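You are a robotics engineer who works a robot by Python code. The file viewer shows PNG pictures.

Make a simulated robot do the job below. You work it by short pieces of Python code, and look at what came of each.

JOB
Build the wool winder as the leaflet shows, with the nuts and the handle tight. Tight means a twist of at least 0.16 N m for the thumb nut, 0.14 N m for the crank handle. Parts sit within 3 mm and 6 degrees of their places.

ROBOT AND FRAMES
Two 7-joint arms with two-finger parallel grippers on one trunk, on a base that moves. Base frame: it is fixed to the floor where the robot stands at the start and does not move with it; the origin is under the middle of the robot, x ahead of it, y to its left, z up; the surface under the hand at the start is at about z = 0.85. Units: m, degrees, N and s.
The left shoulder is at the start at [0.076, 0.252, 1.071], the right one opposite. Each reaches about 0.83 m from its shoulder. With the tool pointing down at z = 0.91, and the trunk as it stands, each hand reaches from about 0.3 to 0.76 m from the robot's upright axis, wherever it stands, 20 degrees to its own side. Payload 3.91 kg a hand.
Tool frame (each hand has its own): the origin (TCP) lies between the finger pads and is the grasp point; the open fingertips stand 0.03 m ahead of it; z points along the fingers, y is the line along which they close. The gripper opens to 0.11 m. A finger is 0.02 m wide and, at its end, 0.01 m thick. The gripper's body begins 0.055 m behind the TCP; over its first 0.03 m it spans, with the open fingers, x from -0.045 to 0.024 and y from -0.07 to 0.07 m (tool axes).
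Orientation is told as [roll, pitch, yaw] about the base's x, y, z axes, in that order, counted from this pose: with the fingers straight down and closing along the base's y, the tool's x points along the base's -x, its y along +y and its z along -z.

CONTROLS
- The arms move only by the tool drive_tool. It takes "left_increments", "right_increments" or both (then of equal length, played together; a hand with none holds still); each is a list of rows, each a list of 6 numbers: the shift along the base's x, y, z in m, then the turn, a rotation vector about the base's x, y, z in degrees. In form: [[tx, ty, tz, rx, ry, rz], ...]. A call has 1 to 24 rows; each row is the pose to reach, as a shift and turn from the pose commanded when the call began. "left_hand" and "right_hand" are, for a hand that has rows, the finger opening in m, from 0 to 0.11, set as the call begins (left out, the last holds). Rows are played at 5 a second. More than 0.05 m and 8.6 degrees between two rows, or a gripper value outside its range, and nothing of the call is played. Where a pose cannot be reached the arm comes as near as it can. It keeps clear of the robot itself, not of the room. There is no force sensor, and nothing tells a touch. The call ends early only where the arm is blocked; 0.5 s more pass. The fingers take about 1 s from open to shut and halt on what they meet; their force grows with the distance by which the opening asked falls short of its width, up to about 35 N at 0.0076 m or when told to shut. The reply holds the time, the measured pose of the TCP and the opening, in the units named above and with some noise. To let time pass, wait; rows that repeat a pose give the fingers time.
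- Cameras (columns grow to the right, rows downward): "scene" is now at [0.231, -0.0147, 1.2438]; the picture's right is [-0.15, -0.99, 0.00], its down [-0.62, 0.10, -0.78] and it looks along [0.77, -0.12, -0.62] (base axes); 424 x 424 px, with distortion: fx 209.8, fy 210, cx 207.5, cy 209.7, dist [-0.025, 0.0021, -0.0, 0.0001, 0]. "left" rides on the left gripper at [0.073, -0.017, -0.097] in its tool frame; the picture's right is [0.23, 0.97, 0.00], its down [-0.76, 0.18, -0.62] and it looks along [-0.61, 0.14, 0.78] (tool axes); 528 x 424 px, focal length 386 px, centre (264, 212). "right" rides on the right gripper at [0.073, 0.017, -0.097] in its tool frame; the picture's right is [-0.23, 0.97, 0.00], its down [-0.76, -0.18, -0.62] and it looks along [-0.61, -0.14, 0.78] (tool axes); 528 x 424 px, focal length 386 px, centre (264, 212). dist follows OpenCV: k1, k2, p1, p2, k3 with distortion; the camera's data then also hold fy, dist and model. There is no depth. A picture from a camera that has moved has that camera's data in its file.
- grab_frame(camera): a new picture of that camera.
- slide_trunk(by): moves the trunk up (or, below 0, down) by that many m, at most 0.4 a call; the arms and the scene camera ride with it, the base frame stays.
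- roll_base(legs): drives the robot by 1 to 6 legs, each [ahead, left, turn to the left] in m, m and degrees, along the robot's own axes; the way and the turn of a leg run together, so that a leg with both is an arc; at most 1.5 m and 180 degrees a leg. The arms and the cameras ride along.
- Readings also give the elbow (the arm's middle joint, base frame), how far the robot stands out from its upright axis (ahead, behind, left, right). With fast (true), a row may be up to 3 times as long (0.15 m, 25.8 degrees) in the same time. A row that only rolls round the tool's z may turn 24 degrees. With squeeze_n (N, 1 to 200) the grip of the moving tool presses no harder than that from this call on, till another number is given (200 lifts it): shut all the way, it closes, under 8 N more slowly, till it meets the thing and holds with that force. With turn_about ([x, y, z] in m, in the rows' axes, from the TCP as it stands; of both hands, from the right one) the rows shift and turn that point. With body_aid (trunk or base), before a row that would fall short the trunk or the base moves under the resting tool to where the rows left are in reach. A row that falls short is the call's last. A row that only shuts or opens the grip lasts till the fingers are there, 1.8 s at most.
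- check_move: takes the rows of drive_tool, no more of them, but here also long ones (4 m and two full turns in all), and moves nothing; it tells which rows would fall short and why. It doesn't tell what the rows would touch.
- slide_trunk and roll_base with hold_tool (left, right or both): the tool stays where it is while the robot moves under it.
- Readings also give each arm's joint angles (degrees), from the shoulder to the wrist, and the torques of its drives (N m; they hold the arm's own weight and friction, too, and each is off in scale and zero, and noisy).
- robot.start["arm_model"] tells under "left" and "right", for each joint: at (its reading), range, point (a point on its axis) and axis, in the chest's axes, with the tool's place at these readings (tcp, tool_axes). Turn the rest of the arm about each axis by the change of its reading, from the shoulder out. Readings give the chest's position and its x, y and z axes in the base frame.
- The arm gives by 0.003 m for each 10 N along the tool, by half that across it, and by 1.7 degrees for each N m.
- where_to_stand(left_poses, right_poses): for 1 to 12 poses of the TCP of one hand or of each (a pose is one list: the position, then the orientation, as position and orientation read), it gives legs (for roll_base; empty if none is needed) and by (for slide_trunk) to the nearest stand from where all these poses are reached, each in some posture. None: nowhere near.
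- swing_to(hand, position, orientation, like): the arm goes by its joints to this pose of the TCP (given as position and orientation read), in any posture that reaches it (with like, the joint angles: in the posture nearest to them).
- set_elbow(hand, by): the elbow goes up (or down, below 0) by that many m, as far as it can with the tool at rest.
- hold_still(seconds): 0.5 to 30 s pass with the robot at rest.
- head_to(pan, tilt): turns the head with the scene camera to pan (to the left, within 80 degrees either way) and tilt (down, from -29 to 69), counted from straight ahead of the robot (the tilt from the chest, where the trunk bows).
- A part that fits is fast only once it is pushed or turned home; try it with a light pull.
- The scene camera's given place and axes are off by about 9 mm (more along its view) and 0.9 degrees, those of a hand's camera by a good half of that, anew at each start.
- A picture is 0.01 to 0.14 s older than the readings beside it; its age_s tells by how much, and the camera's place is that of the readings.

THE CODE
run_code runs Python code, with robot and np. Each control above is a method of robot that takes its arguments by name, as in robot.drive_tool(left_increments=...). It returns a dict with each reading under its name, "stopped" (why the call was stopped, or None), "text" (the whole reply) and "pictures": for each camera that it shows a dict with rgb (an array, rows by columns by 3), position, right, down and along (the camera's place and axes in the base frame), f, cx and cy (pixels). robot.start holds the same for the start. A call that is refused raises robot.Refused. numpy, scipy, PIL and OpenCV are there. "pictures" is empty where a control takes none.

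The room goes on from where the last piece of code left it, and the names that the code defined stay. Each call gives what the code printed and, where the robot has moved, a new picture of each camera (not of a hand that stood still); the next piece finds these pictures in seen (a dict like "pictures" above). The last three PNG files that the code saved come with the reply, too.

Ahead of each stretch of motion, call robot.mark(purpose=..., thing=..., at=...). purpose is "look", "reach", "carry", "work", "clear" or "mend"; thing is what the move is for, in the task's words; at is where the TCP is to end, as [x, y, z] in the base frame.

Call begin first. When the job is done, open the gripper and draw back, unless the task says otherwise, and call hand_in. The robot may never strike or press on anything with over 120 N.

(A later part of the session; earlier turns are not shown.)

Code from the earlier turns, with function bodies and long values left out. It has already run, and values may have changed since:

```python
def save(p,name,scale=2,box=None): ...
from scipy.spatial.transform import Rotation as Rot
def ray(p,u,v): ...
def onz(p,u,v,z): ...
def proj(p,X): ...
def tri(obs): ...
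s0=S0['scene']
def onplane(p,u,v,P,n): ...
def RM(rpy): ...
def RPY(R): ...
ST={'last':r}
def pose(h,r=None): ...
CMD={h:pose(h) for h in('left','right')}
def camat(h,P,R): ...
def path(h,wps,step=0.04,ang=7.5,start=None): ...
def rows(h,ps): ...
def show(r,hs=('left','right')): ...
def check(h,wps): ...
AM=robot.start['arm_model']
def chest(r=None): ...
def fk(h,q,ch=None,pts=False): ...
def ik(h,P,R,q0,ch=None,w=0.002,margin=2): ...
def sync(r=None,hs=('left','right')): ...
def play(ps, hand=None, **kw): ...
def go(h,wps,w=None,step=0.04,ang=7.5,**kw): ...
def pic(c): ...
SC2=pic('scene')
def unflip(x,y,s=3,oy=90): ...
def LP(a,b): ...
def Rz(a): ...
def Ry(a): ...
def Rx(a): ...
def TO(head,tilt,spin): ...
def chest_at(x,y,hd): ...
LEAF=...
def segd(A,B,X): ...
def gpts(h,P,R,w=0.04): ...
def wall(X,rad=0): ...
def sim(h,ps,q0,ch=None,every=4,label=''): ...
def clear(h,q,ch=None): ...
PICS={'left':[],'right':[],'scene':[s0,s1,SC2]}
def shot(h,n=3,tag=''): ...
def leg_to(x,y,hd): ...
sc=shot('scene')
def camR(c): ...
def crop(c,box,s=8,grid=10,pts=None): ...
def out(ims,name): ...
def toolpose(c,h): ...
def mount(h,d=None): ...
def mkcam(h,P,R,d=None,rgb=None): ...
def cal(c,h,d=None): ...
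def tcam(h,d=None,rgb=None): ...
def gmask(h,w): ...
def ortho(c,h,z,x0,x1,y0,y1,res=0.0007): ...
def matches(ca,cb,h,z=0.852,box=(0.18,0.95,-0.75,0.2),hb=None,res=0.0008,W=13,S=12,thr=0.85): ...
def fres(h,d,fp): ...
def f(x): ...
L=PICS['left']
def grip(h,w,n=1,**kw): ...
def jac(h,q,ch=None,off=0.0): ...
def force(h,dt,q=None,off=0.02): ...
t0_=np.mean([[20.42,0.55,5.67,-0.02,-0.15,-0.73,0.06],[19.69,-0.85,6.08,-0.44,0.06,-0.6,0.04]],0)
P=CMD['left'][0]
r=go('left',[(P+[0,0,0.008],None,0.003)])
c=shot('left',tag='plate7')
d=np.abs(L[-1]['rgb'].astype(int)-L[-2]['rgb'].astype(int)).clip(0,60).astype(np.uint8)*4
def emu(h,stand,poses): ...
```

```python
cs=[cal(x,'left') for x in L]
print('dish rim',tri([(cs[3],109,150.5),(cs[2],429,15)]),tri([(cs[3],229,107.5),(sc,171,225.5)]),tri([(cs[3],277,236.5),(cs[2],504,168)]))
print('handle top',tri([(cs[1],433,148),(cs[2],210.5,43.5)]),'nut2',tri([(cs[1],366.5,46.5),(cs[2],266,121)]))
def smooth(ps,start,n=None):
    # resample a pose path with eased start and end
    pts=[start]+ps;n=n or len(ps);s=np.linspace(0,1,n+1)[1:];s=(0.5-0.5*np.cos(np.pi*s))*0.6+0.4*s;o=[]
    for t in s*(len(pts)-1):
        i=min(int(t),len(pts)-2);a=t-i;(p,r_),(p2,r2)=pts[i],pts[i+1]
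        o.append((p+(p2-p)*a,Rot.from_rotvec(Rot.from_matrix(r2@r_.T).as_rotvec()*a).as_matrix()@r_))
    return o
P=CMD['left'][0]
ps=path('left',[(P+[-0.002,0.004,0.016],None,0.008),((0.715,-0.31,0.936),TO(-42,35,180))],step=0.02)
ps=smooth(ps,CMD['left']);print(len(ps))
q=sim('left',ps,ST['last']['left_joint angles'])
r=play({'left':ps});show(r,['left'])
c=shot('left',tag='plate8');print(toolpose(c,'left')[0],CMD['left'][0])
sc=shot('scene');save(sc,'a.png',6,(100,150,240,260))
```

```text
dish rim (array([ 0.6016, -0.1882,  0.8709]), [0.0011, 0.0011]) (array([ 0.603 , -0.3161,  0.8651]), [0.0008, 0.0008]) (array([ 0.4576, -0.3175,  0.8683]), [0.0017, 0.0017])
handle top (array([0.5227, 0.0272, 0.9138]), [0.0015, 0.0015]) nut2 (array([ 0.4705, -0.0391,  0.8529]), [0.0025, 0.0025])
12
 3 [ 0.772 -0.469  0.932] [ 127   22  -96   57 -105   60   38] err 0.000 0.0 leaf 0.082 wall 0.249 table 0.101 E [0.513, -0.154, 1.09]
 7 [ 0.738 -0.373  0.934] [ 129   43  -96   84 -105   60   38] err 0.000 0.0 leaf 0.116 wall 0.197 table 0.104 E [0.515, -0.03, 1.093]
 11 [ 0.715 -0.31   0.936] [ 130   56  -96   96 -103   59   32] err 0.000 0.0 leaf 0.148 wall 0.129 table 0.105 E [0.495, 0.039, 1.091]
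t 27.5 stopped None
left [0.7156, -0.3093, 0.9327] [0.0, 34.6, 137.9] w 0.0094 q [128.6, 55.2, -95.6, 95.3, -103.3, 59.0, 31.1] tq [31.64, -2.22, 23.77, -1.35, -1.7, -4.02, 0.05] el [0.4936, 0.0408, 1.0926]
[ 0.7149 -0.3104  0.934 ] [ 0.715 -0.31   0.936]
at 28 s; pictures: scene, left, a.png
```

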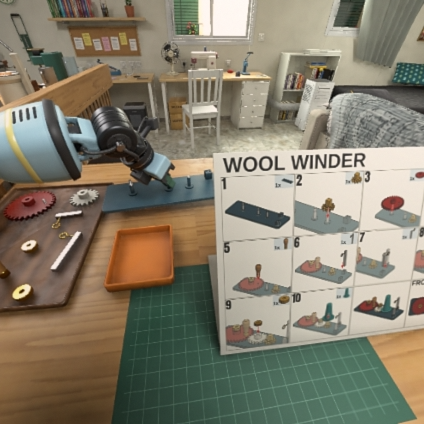

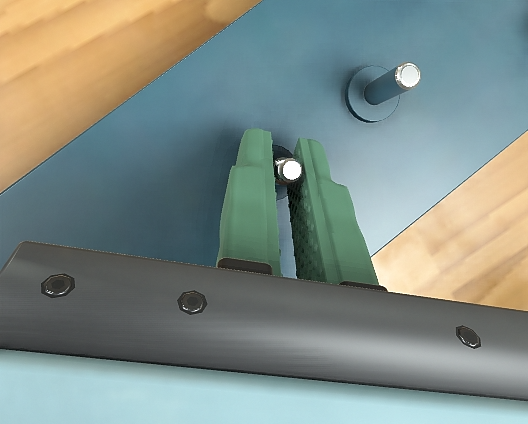

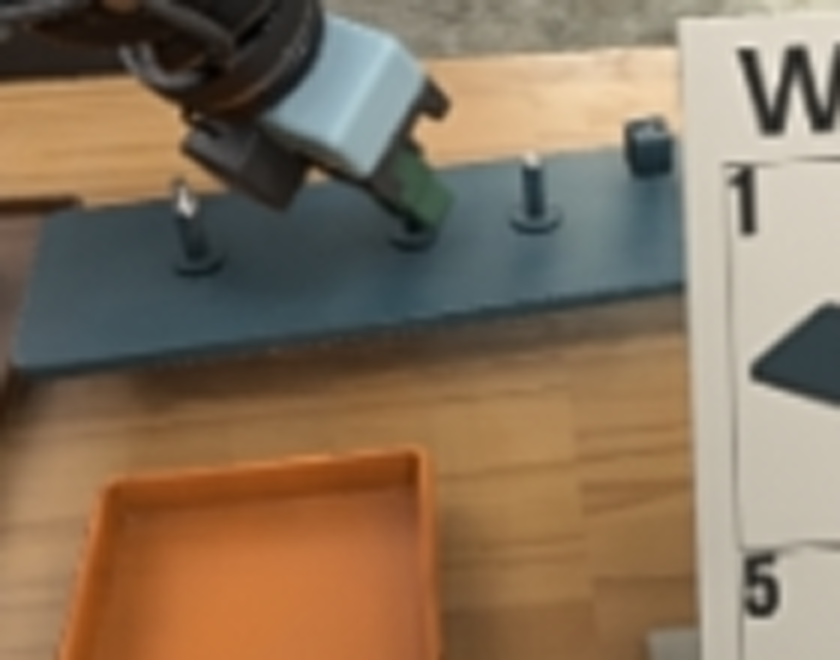

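```python
out([crop(PICS['scene'][3],(0,50,130,200),5,10),crop(s0,(0,150,130,300),5,10)],'a.png')
out([crop(L[0],(270,0,528,310),3,20)],'b.png')
```

```text
at 28 s; pictures: a.png, b.png
```

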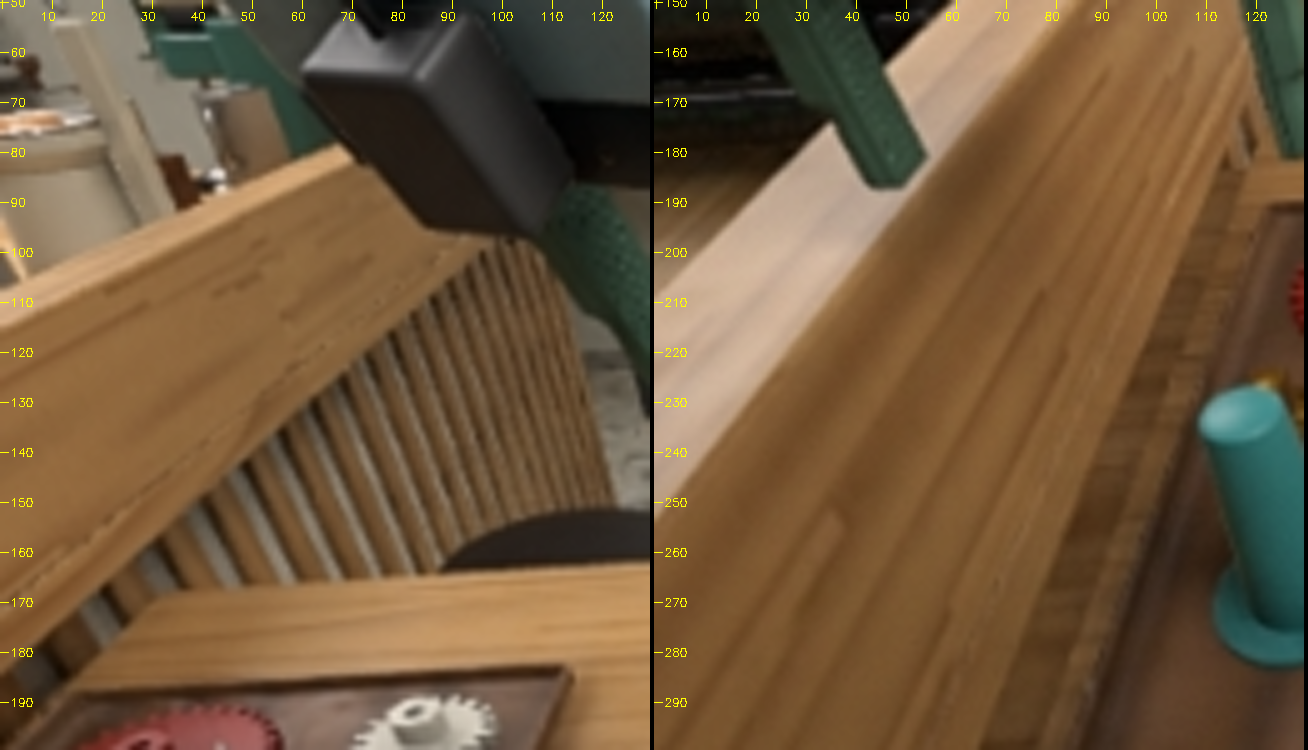

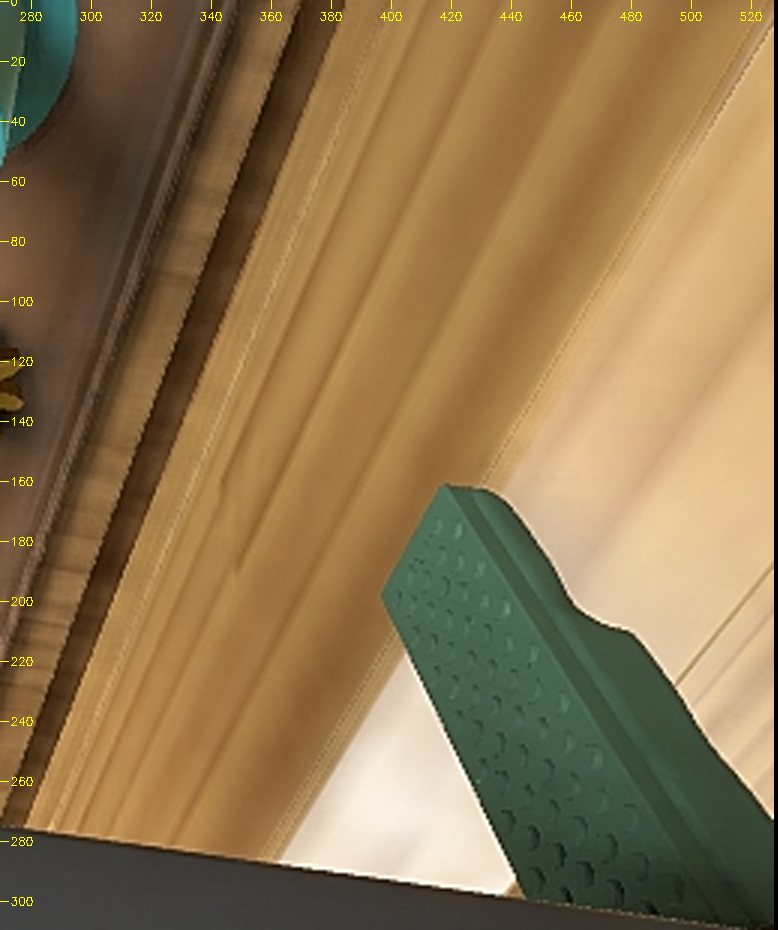

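```python
def lineplane(c,a,b):
    o,d1=ray(c,*a);_,d2=ray(c,*b);n=np.cross(d1,d2);n/=np.linalg.norm(n);return n,n@o
pl=[lineplane(PICS['scene'][3],(0,114.5),(70,82)),lineplane(s0,(0,253),(84,150)),lineplane(cs[0],(528,8),(362,287))]
for x in(0.4,0.6,0.9):
    A=np.array([n[1:] for n,d in pl]);b=np.array([d-n[0]*x for n,d in pl]);s_=np.linalg.lstsq(A,b,rcond=None);print(x,s_[0],A@s_[0]-b)
print(onz(s0,0,209,1.02),onz(s0,58,150,1.02),onz(s0,0,424,0.9))
print('tray view: wall',onz(cs[2],8,100,0.9),onz(cs[2],2,240,0.9))
```

```text
0.4 [0.1889 1.0626] [-0.0012  0.0026 -0.0016]
0.6 [0.1879 1.0612] [-0.0006  0.0013 -0.0008]
0.9 [0.1863 1.0589] [ 0.0003 -0.0006  0.0004]
[0.5665 0.303  1.02  ] [0.8284 0.3046 1.02  ] [0.2954 0.2224 0.9   ]
tray view: wall [0.445  0.1979 0.9   ] [0.3163 0.1965 0.9   ]
at 28 s; pictures: none, as the robot has not moved
```

```python
def wall(X,rad=0):
    X=np.atleast_2d(X);dy=np.maximum(np.maximum(0.185-X[:,1],X[:,1]-0.26),0);dz=np.maximum(X[:,2]-1.065,0);dx=np.maximum(0.16-X[:,0],0)
    return (np.sqrt(dx**2+dy**2+dz**2)-rad).min()
# fast closed-form-ish arm search: swivel sampled, joints solved numerically once per geometry
def rodr(a,t):
    K=np.array([[0,-a[2],a[1]],[a[2],0,-a[0]],[-a[1],a[0],0]]);return np.eye(3)+np.sin(t)*K+(1-np.cos(t))*K@K
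ARM={h:(np.array(AM[h]['point']),np.array([np.array(a)/np.linalg.norm(a) for a in AM[h]['axis']]),np.array(AM[h]['at']),np.array(AM[h]['range'])) for h in AM}
def fkj(h,q,ch):
    pt,ax,at,_=ARM[h];Rr=ch[1];t=ch[0].copy();O=np.zeros((7,3));A=np.zeros((7,3))
    for i in range(7):
        O[i]=Rr@pt[i]+t;A[i]=Rr@ax[i];Ri=rodr(ax[i],np.radians(q[i]-at[i]));t=t+Rr@(pt[i]-Ri@pt[i]);Rr=Rr@Ri
    P=Rr@np.array(AM[h]['tcp'])+t;R=Rr@np.array(AM[h]['tool_axes']).T
    return P,R,O,np.vstack([np.cross(A,P-O).T,A.T])
def ikf(h,P,R,q,ch,it=40):
    q=np.array(q,float)
    for k in range(it):
        p,r_,O,J=fkj(h,q,ch);e=np.r_[P-p,Rot.from_matrix(R@r_.T).as_rotvec()]
        if np.abs(e).max()<1e-4: return q,True
        dq=J.T@np.linalg.solve(J@J.T+1e-5*np.eye(6),e);m=np.abs(dq).max()
        q+=np.degrees(dq*min(1,0.3/m))
    return q,False
def wrapq(q): return np.r_[(q[0]+128)%360-128,(q[1:]+180)%360-180]
def margin(h,q):
    rg=ARM[h][3];q=wrapq(q);m=np.minimum(q-rg[:,0],rg[:,1]-q);return m.min(),int(m.argmin())+1
def clr(h,q,ch):
    P,R,pts,_=fkj(h,q,ch);S,E,W=pts[1],pts[3],pts[5];G=gpts(h,P,R)
    segs=[(S,E,.06),(E,W,.058),(W,P-R[:,2]*0.1,.048)]
    lf=min([segd(a,b,LEAF)-rr for a,b,rr in segs]+[np.linalg.norm(G[:,None]-LEAF[None],axis=2).min()])
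    wl=min([wall(np.linspace(a,b,10),rr) for a,b,rr in segs]+[wall(G)])
    return lf,wl,min(E[2]-0.06-0.93,1),E
def manifold(h,P,R,ch,q0=(135,45,-90,80,-95,80,30),n=26,st=7):
    q,ok=ikf(h,np.array(P),R,q0,ch,80)
    if not ok: return []
    o=[q]
    for sg in(1,-1):
        qq=q.copy();prev=None
        for k in range(n//2+4):
            J=fkj(h,qq,ch)[3];v=np.linalg.svd(J)[2][-1]
            v=v*(sg*np.sign(v[2]) if prev is None else np.sign(v@prev));prev=v
            qq,ok=ikf(h,np.array(P),R,qq+v*st*1.6,ch,6)
            if not ok: break
            o.append(qq)
    return o
def best(h,P,R,ch,show_=False):
    b=None
    for q in manifold(h,P,R,ch):
        m,j=margin(h,q);lf,wl,tb,E=clr(h,q,ch);sc_=min(m/10,lf/0.05,wl/0.05,(tb+0.03)/0.05)
        if b is None or sc_>b[0]: b=(sc_,m,j,lf,wl,E,wrapq(q))
    return b
def fmt(b): return 'none' if b is None else 'score %.2f margin %.0f j%d leaf %.3f wall %.3f E %s q %s'%(b[0],b[1],b[2],b[3],b[4],b[5].round(2),b[6].round().astype(int))
for nm,o in dict(pinion_top=[(cs[0],254,141)],red=[(cs[0],184.5,216),(PICS['scene'][3],28.5,197.5)],white=[(s0,198,194.4),(PICS['scene'][3],82,192)]).items():
    print(nm,tri(o) if len(o)>1 else onz(*o[0],0.89))
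print('pinion base',onz(cs[0],254,125,0.862),'tall',onz(cs[1],307,89,0.862),onz(cs[1],261,178,0.862),'short',onz(cs[1],262,235,0.862),onz(cs[1],314,240,0.862))
import time;t=time.time()
for stand in[(0,-0.35,-30),(0,-0.33,-40),(0,-0.3,-50)]:
    ch=chest_at(*stand);print(stand)
    for th in(35,45,55):
        Rp=TO(170,th,180);print(' pick',th,fmt(best('left',np.array([0.565,-0.085,0.865])-0.03*Rp[:,2],Rp,ch)))
        Rp=TO(82,90-th,0);print('  place',fmt(best('left',np.array([0.705,-0.435,0.92])-0.03*Rp[:,2],Rp,ch)))
print(time.time()-t)
```

```text
pinion_top [0.643  0.1272 0.89  ]
red (array([0.7405, 0.0746, 0.8956]), [0.001, 0.001])
white (array([ 0.7481, -0.0661,  0.8917]), [0.0025, 0.0025])
pinion base [0.6413 0.1264 0.862 ] tall [ 0.5167 -0.0808  0.862 ] [ 0.6189 -0.1005  0.862 ] short [ 0.6975 -0.0821  0.862 ] [ 0.692  -0.0196  0.862 ]
(0, -0.35, -30)
 pick 35 score 0.72 margin 7 j6 leaf 0.260 wall 0.078 E [0.43 0.05 1.11] q [ 155   75 -137   88  -65  108 -151]
  place none
 pick 45 score 0.23 margin 2 j6 leaf 0.260 wall 0.106 E [0.46 0.03 1.11] q [ 148   69 -136   79  -58  113 -156]
  place none
 pick 55 score 0.16 margin 2 j3 leaf 0.136 wall 0.209 E [ 0.51 -0.2   1.17] q [145  20 145  69   5  98 154]
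  place score -0.39 margin -3 j6 leaf -0.019 wall 0.295 E [ 0.48 -0.33  1.08] q [ 123    7  -86   31 -119  118  -51]
(0, -0.33, -40)
 pick 35 score 1.63 margin 16 j6 leaf 0.232 wall 0.107 E [0.44 0.04 1.16] q [  33  107  -24   95  -58   99 -154]
  place score -0.67 margin -6 j6 leaf -0.034 wall 0.311 E [ 0.5  -0.37  1.09] q [ 127   12 -118   34 -102  121  -47]
 pick 45 score -0.54 margin -5 j6 leaf 0.232 wall 0.078 E [0.46 0.05 1.07] q [ 166   89 -144   86  -67  120 -149]
  place score -0.32 margin -0 j6 leaf -0.016 wall 0.311 E [ 0.51 -0.33  1.12] q [ 133   18 -120   44  -91  115  -41]
 pick 55 score -0.23 margin -2 j3 leaf 0.178 wall 0.209 E [ 0.52 -0.16  1.2 ] q [159  37 149  78 -11  93 165]
  place score 0.27 margin 4 j6 leaf 0.014 wall 0.311 E [ 0.53 -0.3   1.13] q [ 135   24 -116   52  -88  111  -37]
(0, -0.3, -50)
 pick 35 score 1.78 margin 18 j7 leaf 0.212 wall 0.112 E [0.45 0.05 1.17] q [  67  113  -61  100  -58   97 -154]
  place score -0.35 margin -3 j6 leaf -0.016 wall 0.321 E [ 0.53 -0.36  1.12] q [ 135   25 -132   49  -87  118  -37]
 pick 45 score 1.23 margin 12 j7 leaf 0.212 wall 0.143 E [0.48 0.01 1.17] q [  46  111  -49   92  -50  100 -160]
  place score 0.16 margin 4 j6 leaf 0.008 wall 0.321 E [ 0.54 -0.33  1.15] q [ 141   29 -135   56  -79  111  -34]
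 pick 55 score 0.77 margin 8 j2 leaf 0.152 wall 0.209 E [ 0.54 -0.19  1.21] q [-17 139 -45  84  -6  89 160]
  place score 0.68 margin 9 j6 leaf 0.034 wall 0.321 E [ 0.55 -0.29  1.16] q [ 144   35 -131   63  -78  106  -31]
3.2262675762176514
at 28 s; pictures: none, as the robot has not moved
```

```python
def plate_pts(cx,cy,ua):
    u=np.array([np.cos(np.radians(ua)),np.sin(np.radians(ua)),0]);v=np.array([-u[1],u[0],0]);B=np.array([cx,cy,0])
    return dict(A=B-0.096*u,B=B,C=B+0.056*u,T=B+0.113*u+0.033*v,S=B+0.137*u-0.033*v,corners=np.array([B+a*u+b*v for a in(-0.172,0.162) for b in(-.059,.059)]))
def best(h,P,R,ch,seeds=((135,45,-90,80,-95,80,30),)):
    b=None
    for sd in seeds:
      # seed wrist roll from the wanted orientation
      bb=min(((np.linalg.norm(Rot.from_matrix(R@fkj(h,np.r_[sd[:6],q7],ch)[1].T).as_rotvec()),q7) for q7 in range(-170,171,30)))
      for q in manifold(h,P,R,ch,np.r_[sd[:6],bb[1]]):
        m,j=margin(h,q);lf,wl,tb,E=clr(h,q,ch);sc_=min(m/10,lf/0.05,wl/0.05,(tb+0.03)/0.05)
        if b is None or sc_>b[0]: b=(sc_,m,j,lf,wl,E,wrapq(q))
    return b
Z=lambda z:np.array([0,0,z])
for stand in[(0,-0.38,-20),(0,-0.33,-28)]:
    ch=chest_at(*stand);print('STAND',stand)
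    for nm,P,R in[('pinion',(0.641,0.126,0.875),TO(60,15,90)),('pinion2',(0.641,0.126,0.875),TO(45,20,180)),('red',(0.745,0.075,0.872),TO(25,15,180)),('white',(0.755,-0.066,0.872),TO(0,0,180)),('cone',(0.54,0.11,0.91),TO(60,10,90)),('tall30',(0.565,-0.09,0.865),TO(169,30,180)),('tall30b',(0.565,-0.09,0.865),TO(169,30,0)),('short40',(0.695,-0.055,0.865),TO(-85,40,180)),('short55',(0.695,-0.055,0.865),TO(-85,55,180))]:
        print(' ',nm,fmt(best('left',np.array(P)-0.03*R[:,2],R,ch)))
    for ua,cx,cy in((90,0.675,-0.315),(75,0.685,-0.325)):
        pp=plate_pts(cx,cy,ua);print(' U',ua,pp['corners'][:,:2].round(3).tolist())
        for nm,P,R in[('A',pp['A']+Z(0.89),TO(0,0,150)),('T60',pp['T']+Z(0.92),TO(ua+180,60,180)),('S50',pp['S']+Z(0.90),TO(ua,50,180)),('S35',pp['S']+Z(0.90),TO(ua,35,180)),('S50b',pp['S']+Z(0.90),TO(ua,50,0))]:
            print('   ',nm,fmt(best('left',np.array(P)-0.03*R[:,2],R,ch)))
```

```text
STAND (0, -0.38, -20)
  pinion score 0.00 margin 18 j6 leaf 0.281 wall 0.000 E [0.31 0.12 1.03] q [  53   82   -9   83 -114   97  -18]
  pinion2 score 0.00 margin 38 j6 leaf 0.281 wall 0.000 E [0.29 0.14 1.1 ] q [  51   96  -24   90 -102   77   65]
  red score 0.85 margin 22 j6 leaf 0.279 wall 0.042 E [0.39 0.06 1.01] q [  91   65  -36   61 -122   93   30]
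  white score 2.93 margin 29 j6 leaf 0.269 wall 0.147 E [ 0.45 -0.02  1.11] q [ 134   52 -113   48  -76   86   15]
  cone score 0.08 margin 11 j2 leaf 0.281 wall 0.004 E [0.26 0.05 1.3 ] q [ 31 136 -40 103 -54  48 -23]
  tall30 score 1.38 margin 14 j3 leaf 0.257 wall 0.107 E [0.41 0.03 1.14] q [ 149   61 -133   83  -62  101 -157]
  tall30b score 1.38 margin 14 j3 leaf 0.256 wall 0.107 E [0.41 0.03 1.14] q [ 149   61 -133   83  -62  101   23]
  short40 score 0.82 margin 34 j6 leaf 0.281 wall 0.041 E [0.37 0.08 1.06] q [113  74 -85  59 -50  81 -85]
  short55 score 0.05 margin 32 j6 leaf 0.281 wall 0.003 E [0.38 0.08 1.04] q [106  73 -84  50 -33  83 -97]
 U 90 [[0.734, -0.487], [0.616, -0.487], [0.734, -0.153], [0.616, -0.153]]
    A score 1.41 margin 16 j6 leaf 0.071 wall 0.293 E [ 0.49 -0.17  1.07] q [120  25 -79  64 -96  99  28]
    T60 score 0.87 margin 10 j3 leaf 0.277 wall 0.044 E [0.36 0.09 1.11] q [ 153   74 -137   85  -16   60  -92]
    S50 score 0.99 margin 10 j3 leaf 0.108 wall 0.295 E [ 0.48 -0.17  1.15] q [ 140   23 -137   62  -89  103  137]
    S35 score 1.54 margin 15 j3 leaf 0.139 wall 0.260 E [ 0.47 -0.12  1.16] q [ 143   32 -132   66  -85   97  136]
    S50b score 0.99 margin 10 j3 leaf 0.108 wall 0.295 E [ 0.48 -0.17  1.15] q [ 140   23 -137   62  -89  103  -43]
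 U 75 [[0.697, -0.506], [0.583, -0.476], [0.784, -0.184], [0.67, -0.153]]
    A score 1.23 margin 16 j6 leaf 0.061 wall 0.289 E [ 0.49 -0.16  1.06] q [120  26 -79  68 -96  99  32]
    T60 score 2.20 margin 28 j3 leaf 0.277 wall 0.110 E [0.43 0.02 1.09] q [ 132   59 -119   55  -13   85 -102]
    S50 score 1.68 margin 17 j6 leaf 0.101 wall 0.295 E [ 0.48 -0.17  1.13] q [ 137   23 -130   59 -101   98  125]
    S35 score 2.13 margin 21 j6 leaf 0.131 wall 0.271 E [ 0.48 -0.14  1.14] q [ 138   29 -124   60  -94   94  121]
    S50b score 1.68 margin 17 j6 leaf 0.101 wall 0.295 E [ 0.48 -0.17  1.13] q [ 137   23 -130   59 -101   98  -55]
STAND (0, -0.33, -28)
  pinion score 0.00 margin 35 j6 leaf 0.282 wall 0.000 E [0.32 0.16 1.12] q [ 74 104 -51  94 -95  80  -7]
  pinion2 score 0.00 margin 40 j2 leaf 0.282 wall 0.000 E [0.3  0.17 1.13] q [  83  107  -60  100 -100   74   73]
  red score 0.56 margin 17 j6 leaf 0.282 wall 0.028 E [0.4  0.1  0.99] q [  62   72   -6   75 -123   98   37]
  white score 2.04 margin 25 j3 leaf 0.281 wall 0.102 E [0.46 0.03 1.12] q [ 143   64 -122   63  -76   84   24]
  cone score 0.08 margin 5 j2 leaf 0.282 wall 0.004 E [0.28 0.06 1.32] q [ 38 142 -52 112 -52  43 -21]
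  tall30 score 1.16 margin 12 j6 leaf 0.257 wall 0.062 E [0.43 0.07 1.12] q [ 151   72 -131   91  -65  103 -148]
  tall30b score 1.16 margin 12 j6 leaf 0.256 wall 0.062 E [0.43 0.07 1.12] q [ 151   72 -131   91  -65  103   32]
  short40 score 0.30 margin 24 j6 leaf 0.282 wall 0.015 E [0.38 0.11 0.98] q [ 46  71   5  73 -75  91 -71]
  short55 score 0.05 margin 30 j6 leaf 0.282 wall 0.003 E [0.37 0.12 0.98] q [ 39  73   4  66 -56  85 -82]
 U 90 [[0.734, -0.487], [0.616, -0.487], [0.734, -0.153], [0.616, -0.153]]
    A score 1.64 margin 20 j6 leaf 0.082 wall 0.268 E [ 0.52 -0.15  1.08] q [124  32 -86  69 -90  95  35]
    T60 score 0.10 margin 45 j6 leaf 0.277 wall 0.005 E [0.37 0.12 0.98] q [ 37  73   5  95 -54  70 -63]
    S50 score 0.91 margin 9 j6 leaf 0.124 wall 0.268 E [ 0.51 -0.14  1.15] q [ 142   31 -137   68  -88  106  143]
    S35 score 1.44 margin 14 j3 leaf 0.152 wall 0.234 E [ 0.5  -0.09  1.16] q [ 146   39 -133   74  -85   99  143]
    S50b score 0.91 margin 9 j6 leaf 0.124 wall 0.268 E [ 0.51 -0.14  1.15] q [ 142   31 -137   68  -88  106  -37]
 U 75 [[0.697, -0.506], [0.583, -0.476], [0.784, -0.184], [0.67, -0.153]]
    A score 1.44 margin 16 j6 leaf 0.072 wall 0.268 E [ 0.52 -0.15  1.06] q [119  32 -78  73 -95  99  38]
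    T60 score 1.35 margin 17 j3 leaf 0.282 wall 0.068 E [0.44 0.06 1.1 ] q [ 143   70 -130   69  -14   76 -100]
    S50 score 1.31 margin 13 j6 leaf 0.117 wall 0.268 E [ 0.51 -0.15  1.14] q [ 139   31 -130   66 -100  102  131]
    S35 score 1.81 margin 18 j6 leaf 0.146 wall 0.244 E [ 0.51 -0.11  1.14] q [ 141   37 -125   68  -95   97  127]
    S50b score 1.31 margin 13 j6 leaf 0.117 wall 0.268 E [ 0.51 -0.15  1.14] q [ 139   31 -130   66 -100  102  -49]
at 28 s; pictures: none, as the robot has not moved
```

```python
c8=cal(L[-1],'left');zt=0.858+0.034
a,b=onz(c8,0,195,zt),onz(c8,262,0,zt);a2,b2=onz(c8,372,256,zt),onz(c8,528,133,zt)
uaNow=np.degrees(np.arctan2(*(b-a)[1::-1]));print(uaNow,np.degrees(np.arctan2(*(b2-a2)[1::-1])),'width',np.cross((b-a)/np.linalg.norm(b-a),a2-a)[2],'B',onz(c8,291,169.5,zt+0.044),'C',onz(c8,373,94,zt+0.003))
for stand in[(0,-0.40,-22),(0,-0.42,-28),(0,-0.38,-28),(0,-0.46,-22)]:
    ch=chest_at(*stand);print('STAND',stand)
    for nm,P,R in[('pinion',(0.641,0.126,0.875),TO(90,14,0)),('red',(0.745,0.075,0.872),TO(30,18,180)),('white',(0.755,-0.066,0.872),TO(0,0,180)),('cone',(0.54,0.11,0.91),TO(90,0,0)),('short35',(0.695,-0.055,0.865),TO(-85,35,180)),('nut2',(0.47,-0.04,0.857),TO(90,0,0))]:
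        print(' ',nm,fmt(best('left',np.array(P)-0.03*R[:,2],R,ch)))
    for ua,cx,cy in((75,0.68,-0.325),):
        pp=plate_pts(cx,cy,ua)
        for nm,P,R in[('set',pp['B']+Z(0.875),TO(ua+43,35,180)),('A',pp['A']+Z(0.89),TO(0,0,150)),('T60',pp['T']+Z(0.92),TO(ua+180,60,180)),('S55',pp['S']+Z(0.90),TO(ua,55,180))]:
            print('   ',nm,fmt(best('left',np.array(P)-0.03*R[:,2],R,ch)))
```

```text
-84.378147070262 -84.75750219547085 width -0.1204655874972248 B [ 0.7223 -0.3185  0.936 ] C [ 0.7278 -0.3748  0.895 ]
STAND (0, -0.4, -22)
  pinion score 0.72 margin 9 j6 leaf 0.260 wall 0.036 E [0.34 0.08 1.02] q [  59   78   -8   74 -121  106  -87]
  red score 0.85 margin 24 j6 leaf 0.259 wall 0.042 E [0.39 0.05 1.01] q [  82   70  -28   64 -123   91   35]
  white score 2.90 margin 29 j6 leaf 0.250 wall 0.156 E [ 0.45 -0.03  1.11] q [ 135   57 -113   50  -77   86   13]
  cone score 0.54 margin 19 j2 leaf 0.260 wall 0.027 E [0.26 0.06 1.26] q [ 39 128 -45  92 -47  61 -96]
  short35 score 1.13 margin 33 j6 leaf 0.260 wall 0.056 E [0.38 0.06 1.06] q [116  78 -88  60 -55  82 -84]
  nut2 score 1.78 margin 18 j4 leaf 0.248 wall 0.094 E [0.23 0.11 1.2 ] q [ 63 118 -48 126 -78  66 -53]
    set score 0.68 margin 9 j6 leaf 0.034 wall 0.320 E [ 0.48 -0.27  1.12] q [ 134   12 -138   38  -60  106  155]
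    A score 1.22 margin 16 j6 leaf 0.061 wall 0.283 E [ 0.5  -0.16  1.06] q [119  33 -78  76 -95  99  34]
    T60 score 2.35 margin 26 j3 leaf 0.257 wall 0.117 E [0.43 0.01 1.09] q [ 134   64 -121   57  -15   86 -103]
    S55 score 1.45 margin 15 j6 leaf 0.095 wall 0.310 E [ 0.49 -0.18  1.14] q [ 138   28 -132   66 -105  100  129]
STAND (0, -0.42, -28)
  pinion score 0.72 margin 27 j2 leaf 0.225 wall 0.036 E [0.37 0.01 1.21] q [ 21 120 -37  73 -57  60 -92]
  red score 0.85 margin 29 j6 leaf 0.225 wall 0.042 E [0.38 0.03 1.03] q [  55   80   -7   65 -115   86   33]
  white score 2.75 margin 28 j6 leaf 0.219 wall 0.160 E [ 0.45 -0.03  1.1 ] q [ 139   70 -113   55  -81   87   12]
  cone score 0.54 margin 9 j6 leaf 0.225 wall 0.027 E [0.24 0.09 1.05] q [136 113 -86  89 -96 106 -87]
  short35 score 1.13 margin 24 j6 leaf 0.225 wall 0.056 E [0.38 0.04 1.03] q [ 50  82  -9  59 -67  91 -84]
  nut2 score 1.82 margin 18 j4 leaf 0.225 wall 0.109 E [0.21 0.08 1.19] q [ 80 126 -68 126 -78  66 -60]
    set score 0.87 margin 9 j3 leaf 0.056 wall 0.358 E [ 0.51 -0.25  1.15] q [ 140   27 -138   57  -63  103  162]
    A score 1.31 margin 16 j6 leaf 0.066 wall 0.276 E [ 0.51 -0.15  1.06] q [118  47 -78  86 -93  99  37]
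    T60 score 2.43 margin 26 j6 leaf 0.223 wall 0.126 E [ 0.42 -0.    1.08] q [ 136   77 -118   60  -21   89 -102]
    S55 score 1.25 margin 12 j6 leaf 0.103 wall 0.300 E [ 0.5  -0.17  1.14] q [ 142   42 -133   77 -109  103  132]
STAND (0, -0.38, -28)
  pinion score 0.72 margin 26 j2 leaf 0.248 wall 0.036 E [0.37 0.04 1.22] q [ 23 121 -34  80 -61  61 -84]
  red score 0.85 margin 26 j6 leaf 0.248 wall 0.042 E [0.38 0.07 1.02] q [  56   79   -7   72 -117   89   40]
  white score 2.57 margin 28 j6 leaf 0.246 wall 0.129 E [0.45 0.   1.1 ] q [ 139   68 -113   59  -81   87   18]
  cone score 0.54 margin 14 j2 leaf 0.248 wall 0.027 E [0.27 0.06 1.27] q [ 47 133 -58  96 -45  58 -97]
  short35 score 1.04 margin 25 j6 leaf 0.248 wall 0.052 E [0.38 0.07 1.01] q [ 46  78  -1  67 -71  90 -77]
  nut2 score 1.38 margin 14 j4 leaf 0.248 wall 0.077 E [0.23 0.12 1.18] q [ 80 122 -64 130 -80  69 -51]
    set score 0.91 margin 9 j3 leaf 0.056 wall 0.318 E [ 0.51 -0.25  1.14] q [ 138   21 -138   49  -61  104  161]
    A score 1.36 margin 16 j6 leaf 0.068 wall 0.272 E [ 0.51 -0.15  1.06] q [119  41 -78  82 -94  99  38]
    T60 score 1.89 margin 23 j3 leaf 0.248 wall 0.095 E [0.43 0.03 1.09] q [ 140   75 -124   66  -18   83 -100]
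    S55 score 1.17 margin 12 j6 leaf 0.106 wall 0.295 E [ 0.51 -0.16  1.14] q [ 140   37 -133   73 -106  103  133]
STAND (0, -0.46, -22)
  pinion score 0.72 margin 11 j6 leaf 0.227 wall 0.036 E [0.35 0.02 1.02] q [  62   77   -7   62 -127  104  -99]
  red score 0.85 margin 25 j6 leaf 0.216 wall 0.042 E [ 0.39 -0.02  1.01] q [  83   67  -19   52 -131   90   22]
  white score 2.81 margin 28 j6 leaf 0.204 wall 0.179 E [ 0.45 -0.08  1.1 ] q [ 134   58 -113   40  -76   87    3]
  cone score 0.54 margin 22 j2 leaf 0.229 wall 0.027 E [0.27 0.01 1.24] q [  37  125  -48   80  -43   64 -107]
  short35 score 1.13 margin 26 j6 leaf 0.224 wall 0.056 E [ 0.39 -0.01  1.06] q [117  75 -89  45 -53  89 -95]
  nut2 score 2.45 margin 24 j4 leaf 0.229 wall 0.126 E [0.2  0.05 1.2 ] q [ 71 121 -59 120 -76  66 -65]
    set score 0.82 margin 9 j6 leaf 0.041 wall 0.380 E [ 0.49 -0.27  1.13] q [ 136   24 -130   51  -70  106  157]
    A score 1.16 margin 12 j6 leaf 0.058 wall 0.294 E [ 0.48 -0.17  1.04] q [114  42 -70  83 -98 103  31]
    T60 score 1.94 margin 19 j6 leaf 0.216 wall 0.150 E [ 0.42 -0.05  1.09] q [ 134   65 -124   47  -13   96 -108]
    S55 score 1.40 margin 14 j3 leaf 0.089 wall 0.320 E [ 0.48 -0.19  1.14] q [ 140   37 -133   72 -110   99  128]
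at 28 s; pictures: none, as the robot has not moved
```

```python
rr=seen.get('right') or pic('right')
rr=pic('right')
print('chair foot',onz(rr,200,205,0.0),onz(rr,25,118,0.0),'table corner',onz(rr,208,145,0.85),'leg',onz(rr,270,75,0.8),onz(rr,258,0,0.3),onz(SC2,300,207,0.0))
ch=chest_at(0,-0.43,-24);print(fkj('right',ST['last']['right_joint angles'],ch)[2][3:],clear('right',ST['last']['right_joint angles'],ch))
```

```text
chair foot [ 0.9292 -1.9448  0.    ] [ 0.1461 -1.9469  0.    ] table corner [ 0.1953 -0.9526  0.85  ] leg [ 0.21   -0.8793  0.8   ] [ 0.3389 -0.9881  0.3   ] [ 0.144  -1.9627  0.    ]
[[-0.1614 -1.0003  1.0855]
 [-0.0748 -0.9968  1.1407]
 [ 0.1004 -0.9311  1.2336]
 [ 0.1141 -0.9381  1.1808]] leaf 0.248 wall 0.838 table 0.176 E [-0.161, -1.0, 1.086]
at 28 s; pictures: none, as the robot has not moved
```

```python
robot.mark(purpose="carry", thing="base plate", at=[0.685,-0.333,0.90])
keep=CMD['left']
lg=leg_to(-0.002,-0.425,-24);print(lg)
r=robot.roll_base(legs=[lg],hold_tool='left');sync(r);show(r);print(r['robot x, y, heading'],r['chest position'])
c=shot('left',tag='plate9');print(toolpose(c,'left')[0],keep[0]);print(clear('left',r['left_joint angles']))
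```

```text
[0.06972215350338637, -0.1381486109572646, 4.300000000000001]
t 30.6 stopped stopped in leg 1: the robot was blocked (the scanner: something stands in the base's way); the commanded pose is now the measured one
left [0.7117, -0.3067, 0.9221] [0.3, 33.4, 138.2] w 0.0094 q [127.5, 58.0, -95.4, 96.6, -102.5, 58.8, 28.8] tq [30.98, -1.58, 24.05, -0.15, -1.36, -4.06, 0.09] el [0.4823, 0.0326, 1.0872]
right [0.1106, -0.8286, 1.0499] [-0.2, -16.1, -30.7] w 0.1098 q [131.5, 92.5, -64.0, 131.2, -77.3, 105.0, -137.0] tq [5.7, -3.13, 8.64, -1.42, -0.09, -0.18, 0.02] el [-0.2044, -0.8522, 1.082]
[-0.0055, -0.2934, -27.8] [0.0489, -0.3237, 1.0781]
[ 0.7135 -0.3063  0.9229] [ 0.715 -0.31   0.936]
leaf 0.150 wall 0.093 table 0.092 E [0.484, 0.033, 1.084]
at 31 s; pictures: scene, right, left
```

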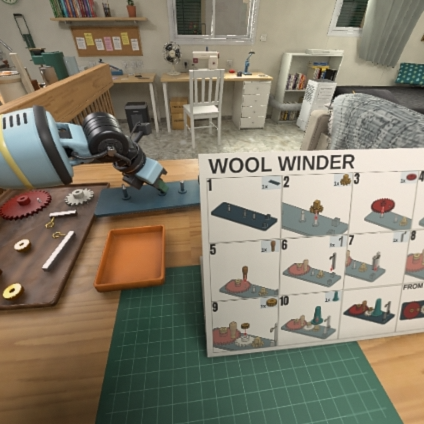

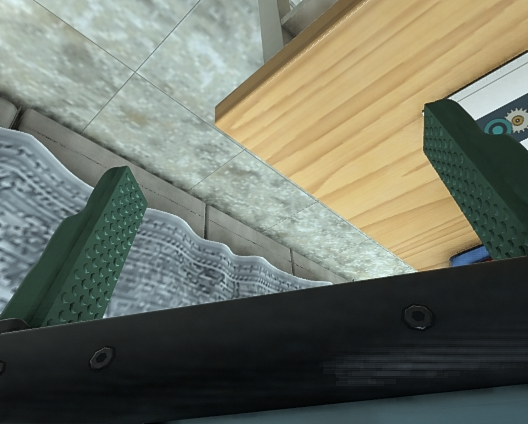

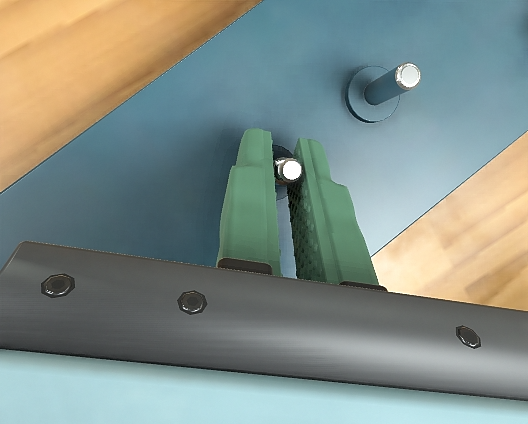

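```python
robot.mark(purpose="look", thing="floor beside the base", at=[0.11,-0.829,1.05])
P,R=CMD['right']
ps=[(P,R@Rz(a)) for a in np.linspace(0,235,11)[1:]]
print(RPY(ps[3][1]),robot.check_move(right_increments=rows('right',ps))['text'])
cc=mkcam('right',*ps[-1]);print(cc['position'],cc['along'],proj(cc,[[0.13,-0.7,0.3],[0.3,-0.5,0],[0.0,-0.3,0.3],[0.2,-0.7,0.0]]))
for a in(200,220,250):
    cc=mkcam('right',P,R@Rz(a));print(a,cc['position'],cc['along'],proj(cc,[[0.13,-0.7,0.3],[0.3,-0.5,0],[0.0,-0.3,0.3],[0.2,-0.7,0.0]]).round().tolist())
```

```text
[  16.0758    0.9167 -124.5988] right hand would fall short: row 8, 9, 10 (row 8: joint 7 at its end (1 is at the shoulder); short by 0.001 m and 136.0 degrees; another posture of the arm reaches the last pose; with body_aid the robot looks for a place from which the rows are in reach)
[ 0.0751 -0.8883  1.1513] [ 0.2888  0.4974 -0.818 ] [[354.7776  78.5214]
 [305.8576 126.6719]
 [410.6022 238.214 ]
 [335.6804  55.4668]]
200 [ 0.1187 -0.8808  1.1609] [-0.0719  0.4351 -0.8975] [[280.0, 111.0], [212.0, 124.0], [252.0, 268.0], [270.0, 80.0]]
220 [ 0.0942 -0.8884  1.156 ] [ 0.131   0.4983 -0.8571] [[324.0, 98.0], [266.0, 132.0], [342.0, 259.0], [309.0, 71.0]]
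250 [ 0.0569 -0.8832  1.1461] [ 0.4396  0.4549 -0.7745] [[383.0, 50.0], [345.0, 112.0], [482.0, 202.0], [360.0, 32.0]]
at 31 s; pictures: scene
```

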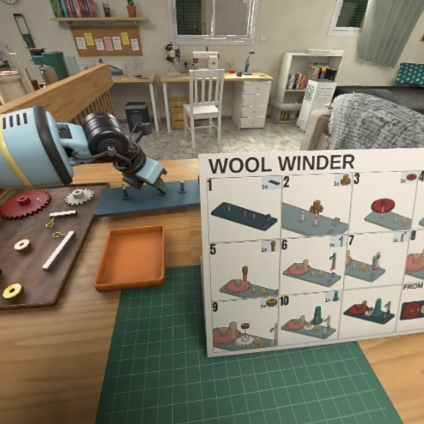

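```python
def rows(h,ps):
    P,R=CMD[h];o=[];prev=np.zeros(3)
    for p,q in ps:
        rv=Rot.from_matrix(q@R.T).as_rotvec(degrees=True);n=np.linalg.norm(rv)
        if n>1e-6:
            rv=min((rv+k*360*rv/n for k in(-1,0,1)),key=lambda v:np.linalg.norm(v-prev))
        prev=rv;o.append([float(x) for x in np.r_[p-P,rv]])
    return o
P,R=CMD['right']
ps=[(P,R@Rz(a)) for a in np.linspace(0,210,11)[1:]]
t=robot.check_move(right_increments=rows('right',ps))['text'];print(t)
if t.startswith('every'):
    r=play({'right':ps});show(r)
    c=shot('right',tag='floor');save(c,'a.png',2)
```

```text
every row is in reach
t 33.7 stopped None
left [0.7121, -0.3054, 0.9236] [0.4, 33.6, 138.2] w 0.0094 q [127.6, 58.0, -95.4, 96.5, -102.4, 58.8, 28.8] tq [30.58, -1.48, 23.66, -0.66, -1.4, -4.01, 0.06] el [0.4823, 0.0326, 1.0872]
right [0.1086, -0.8284, 1.0513] [-7.8, 13.5, 118.1] w 0.1098 q [118.5, 92.9, -51.0, 131.0, -76.5, 104.9, 72.8] tq [5.86, -0.07, 8.21, -1.5, -0.14, -0.13, 0.0] el [-0.2078, -0.8495, 1.0891]
at 34 s; pictures: scene, right, a.png
```

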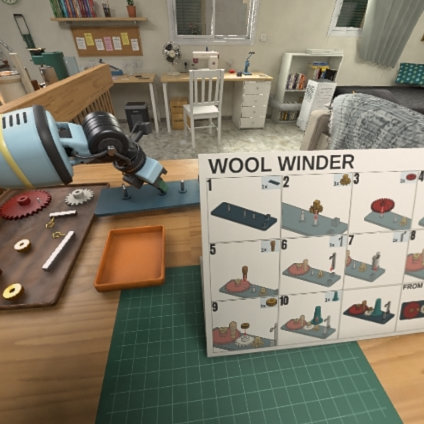

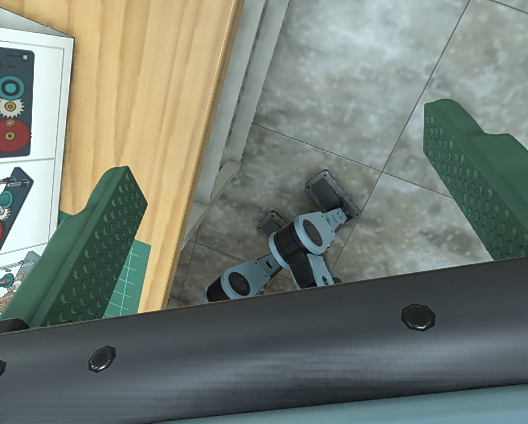

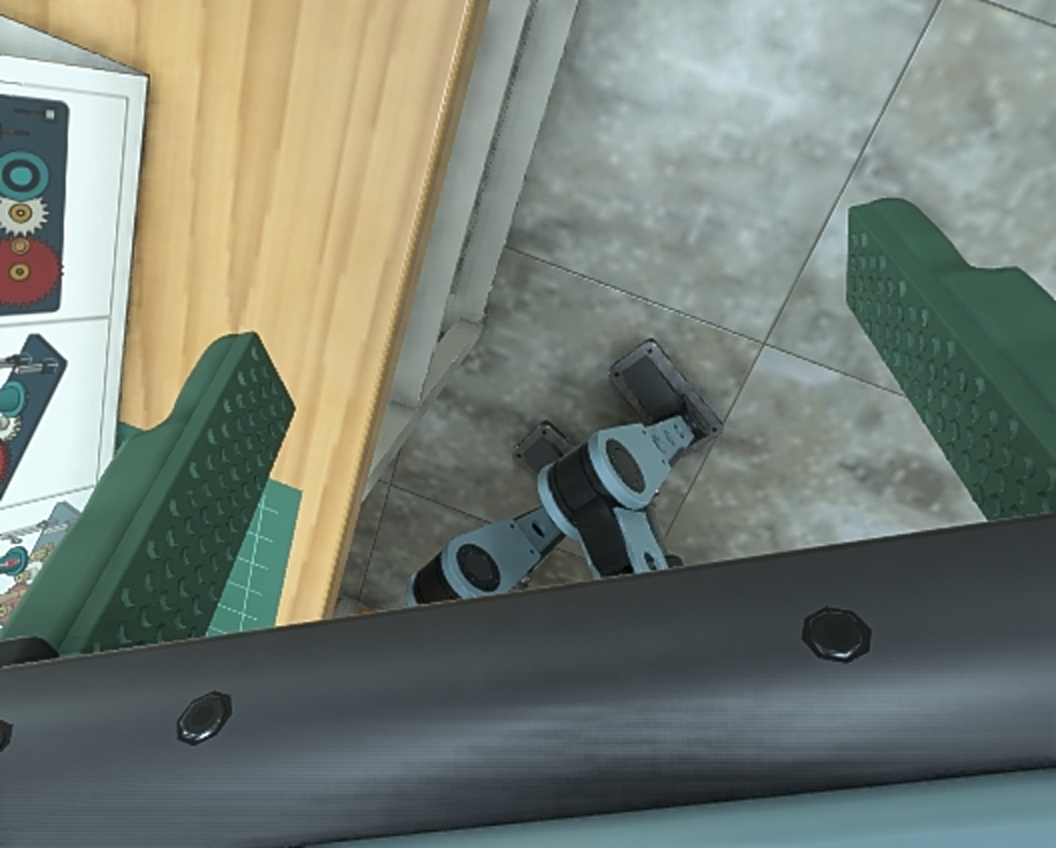

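```python
cf=PICS['right'][-1]
out([crop(cf,(150,100,380,320),5,20)],'a.png')
for nm,uv,zs in[('rfoot',(335,195),(0.02,)),('rtoe',(315,178),(0.02,)),('ltoe',(265,218),(0.02,)),('rknee front',(270,245),(0.35,0.45,0.55)),('lknee front',(207,292),(0.35,0.45,0.55)),('beam top',(290,0),(0,0.15,0.3,0.6)),('beam end',(241,162),(0,0.15,0.3,0.6)),('brace',(186,243),(0,0.3,0.5,0.8)),('table edge',(205,150),(0.85,0.82))]:
    print(nm,[onz(cf,*uv,z).round(3).tolist() for z in zs])
print(proj(cf,cf['position']-Z(1)))
```

```text
rfoot [[-0.061, -0.407, 0.02]]
rtoe [[0.019, -0.438, 0.02]]
ltoe [[0.125, -0.24, 0.02]]
rknee front [[0.085, -0.36, 0.35], [0.087, -0.425, 0.45], [0.09, -0.49, 0.55]]
lknee front [[0.202, -0.142, 0.35], [0.19, -0.234, 0.45], [0.178, -0.326, 0.55]]
beam top [[0.256, -0.88, 0.0], [0.237, -0.881, 0.15], [0.217, -0.882, 0.3], [0.178, -0.883, 0.6]]
beam end [[0.26, -0.395, 0.0], [0.24, -0.459, 0.15], [0.22, -0.522, 0.3], [0.18, -0.65, 0.6]]
brace [[0.372, -0.011, 0.0], [0.303, -0.238, 0.3], [0.257, -0.389, 0.5], [0.188, -0.615, 0.8]]
table edge [[0.18, -0.755, 0.85], [0.187, -0.742, 0.82]]
[344.5929  15.9726]
at 34 s; pictures: a.png
```

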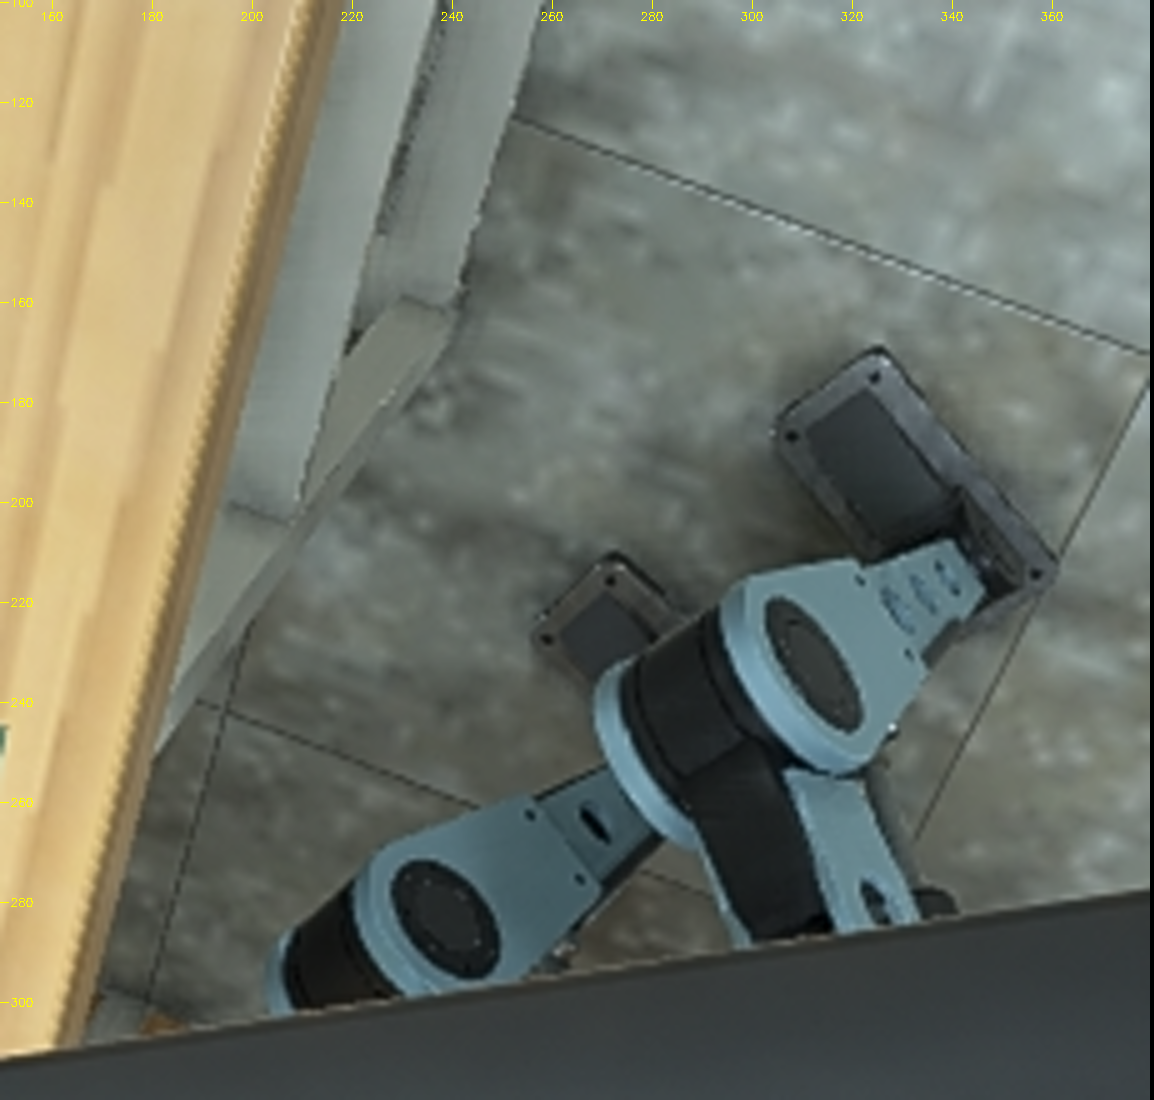

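```python
robot.mark(purpose="carry", thing="base plate", at=[0.685,-0.333,0.90])
r=go('left',[((0.712,-0.307,0.941),TO(-42,34.5,180),0.009)]);show(r,['left'])
def legs_to(pts):
    x0,y0,h0=ST['last']['robot x, y, heading'];o=[]
    for x,y,hd in pts:
        th=hd-h0;d=Rz(-h0-th/2)@np.array([x-x0,y-y0,0]);k=np.sinc(np.radians(th)/2/np.pi)
        o.append([float(d[0]/k),float(d[1]/k),float(th)]);x0,y0,h0=x,y,hd
    return o
r=robot.roll_base(legs=legs_to([(-0.045,-0.325,-29),(-0.045,-0.425,-32)]),hold_tool='left');sync(r);show(r);print(r['robot x, y, heading'],r['chest position'])
c=shot('left',tag='plate10');print(toolpose(c,'left')[0]);print(clear('left',r['left_joint angles']))
```

```text
t 35.4 stopped None
left [0.7137, -0.3051, 0.9427] [0.0, 34.4, 138.1] w 0.0094 q [128.9, 58.1, -94.2, 96.7, -101.9, 60.2, 28.5] tq [31.16, -1.86, 24.05, -1.11, -1.45, -4.19, 0.04] el [0.4803, 0.0371, 1.0907]
t 39.7 stopped None
left [0.7145, -0.3074, 0.9434] [-0.1, 34.4, 138.0] w 0.0094 q [125.8, 79.0, -89.6, 94.5, -92.8, 59.9, 6.6] tq [24.45, -2.22, 23.96, 0.09, -0.07, -4.72, 0.02] el [0.4019, -0.0304, 1.0785]
right [0.0289, -0.9657, 1.0519] [-7.8, 13.5, 113.9] w 0.1098 q [118.2, 93.1, -51.4, 131.1, -76.7, 104.5, 72.7] tq [5.55, -0.18, 8.5, -1.65, -0.12, -0.14, 0.03] el [-0.2875, -0.9653, 1.0906]
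[-0.0474, -0.4281, -32.0] [0.0083, -0.4559, 1.0823]
[ 0.714  -0.3084  0.9429]
leaf 0.148 wall 0.155 table 0.114 E [0.406, -0.029, 1.078]
at 40 s; pictures: scene, right, left
```

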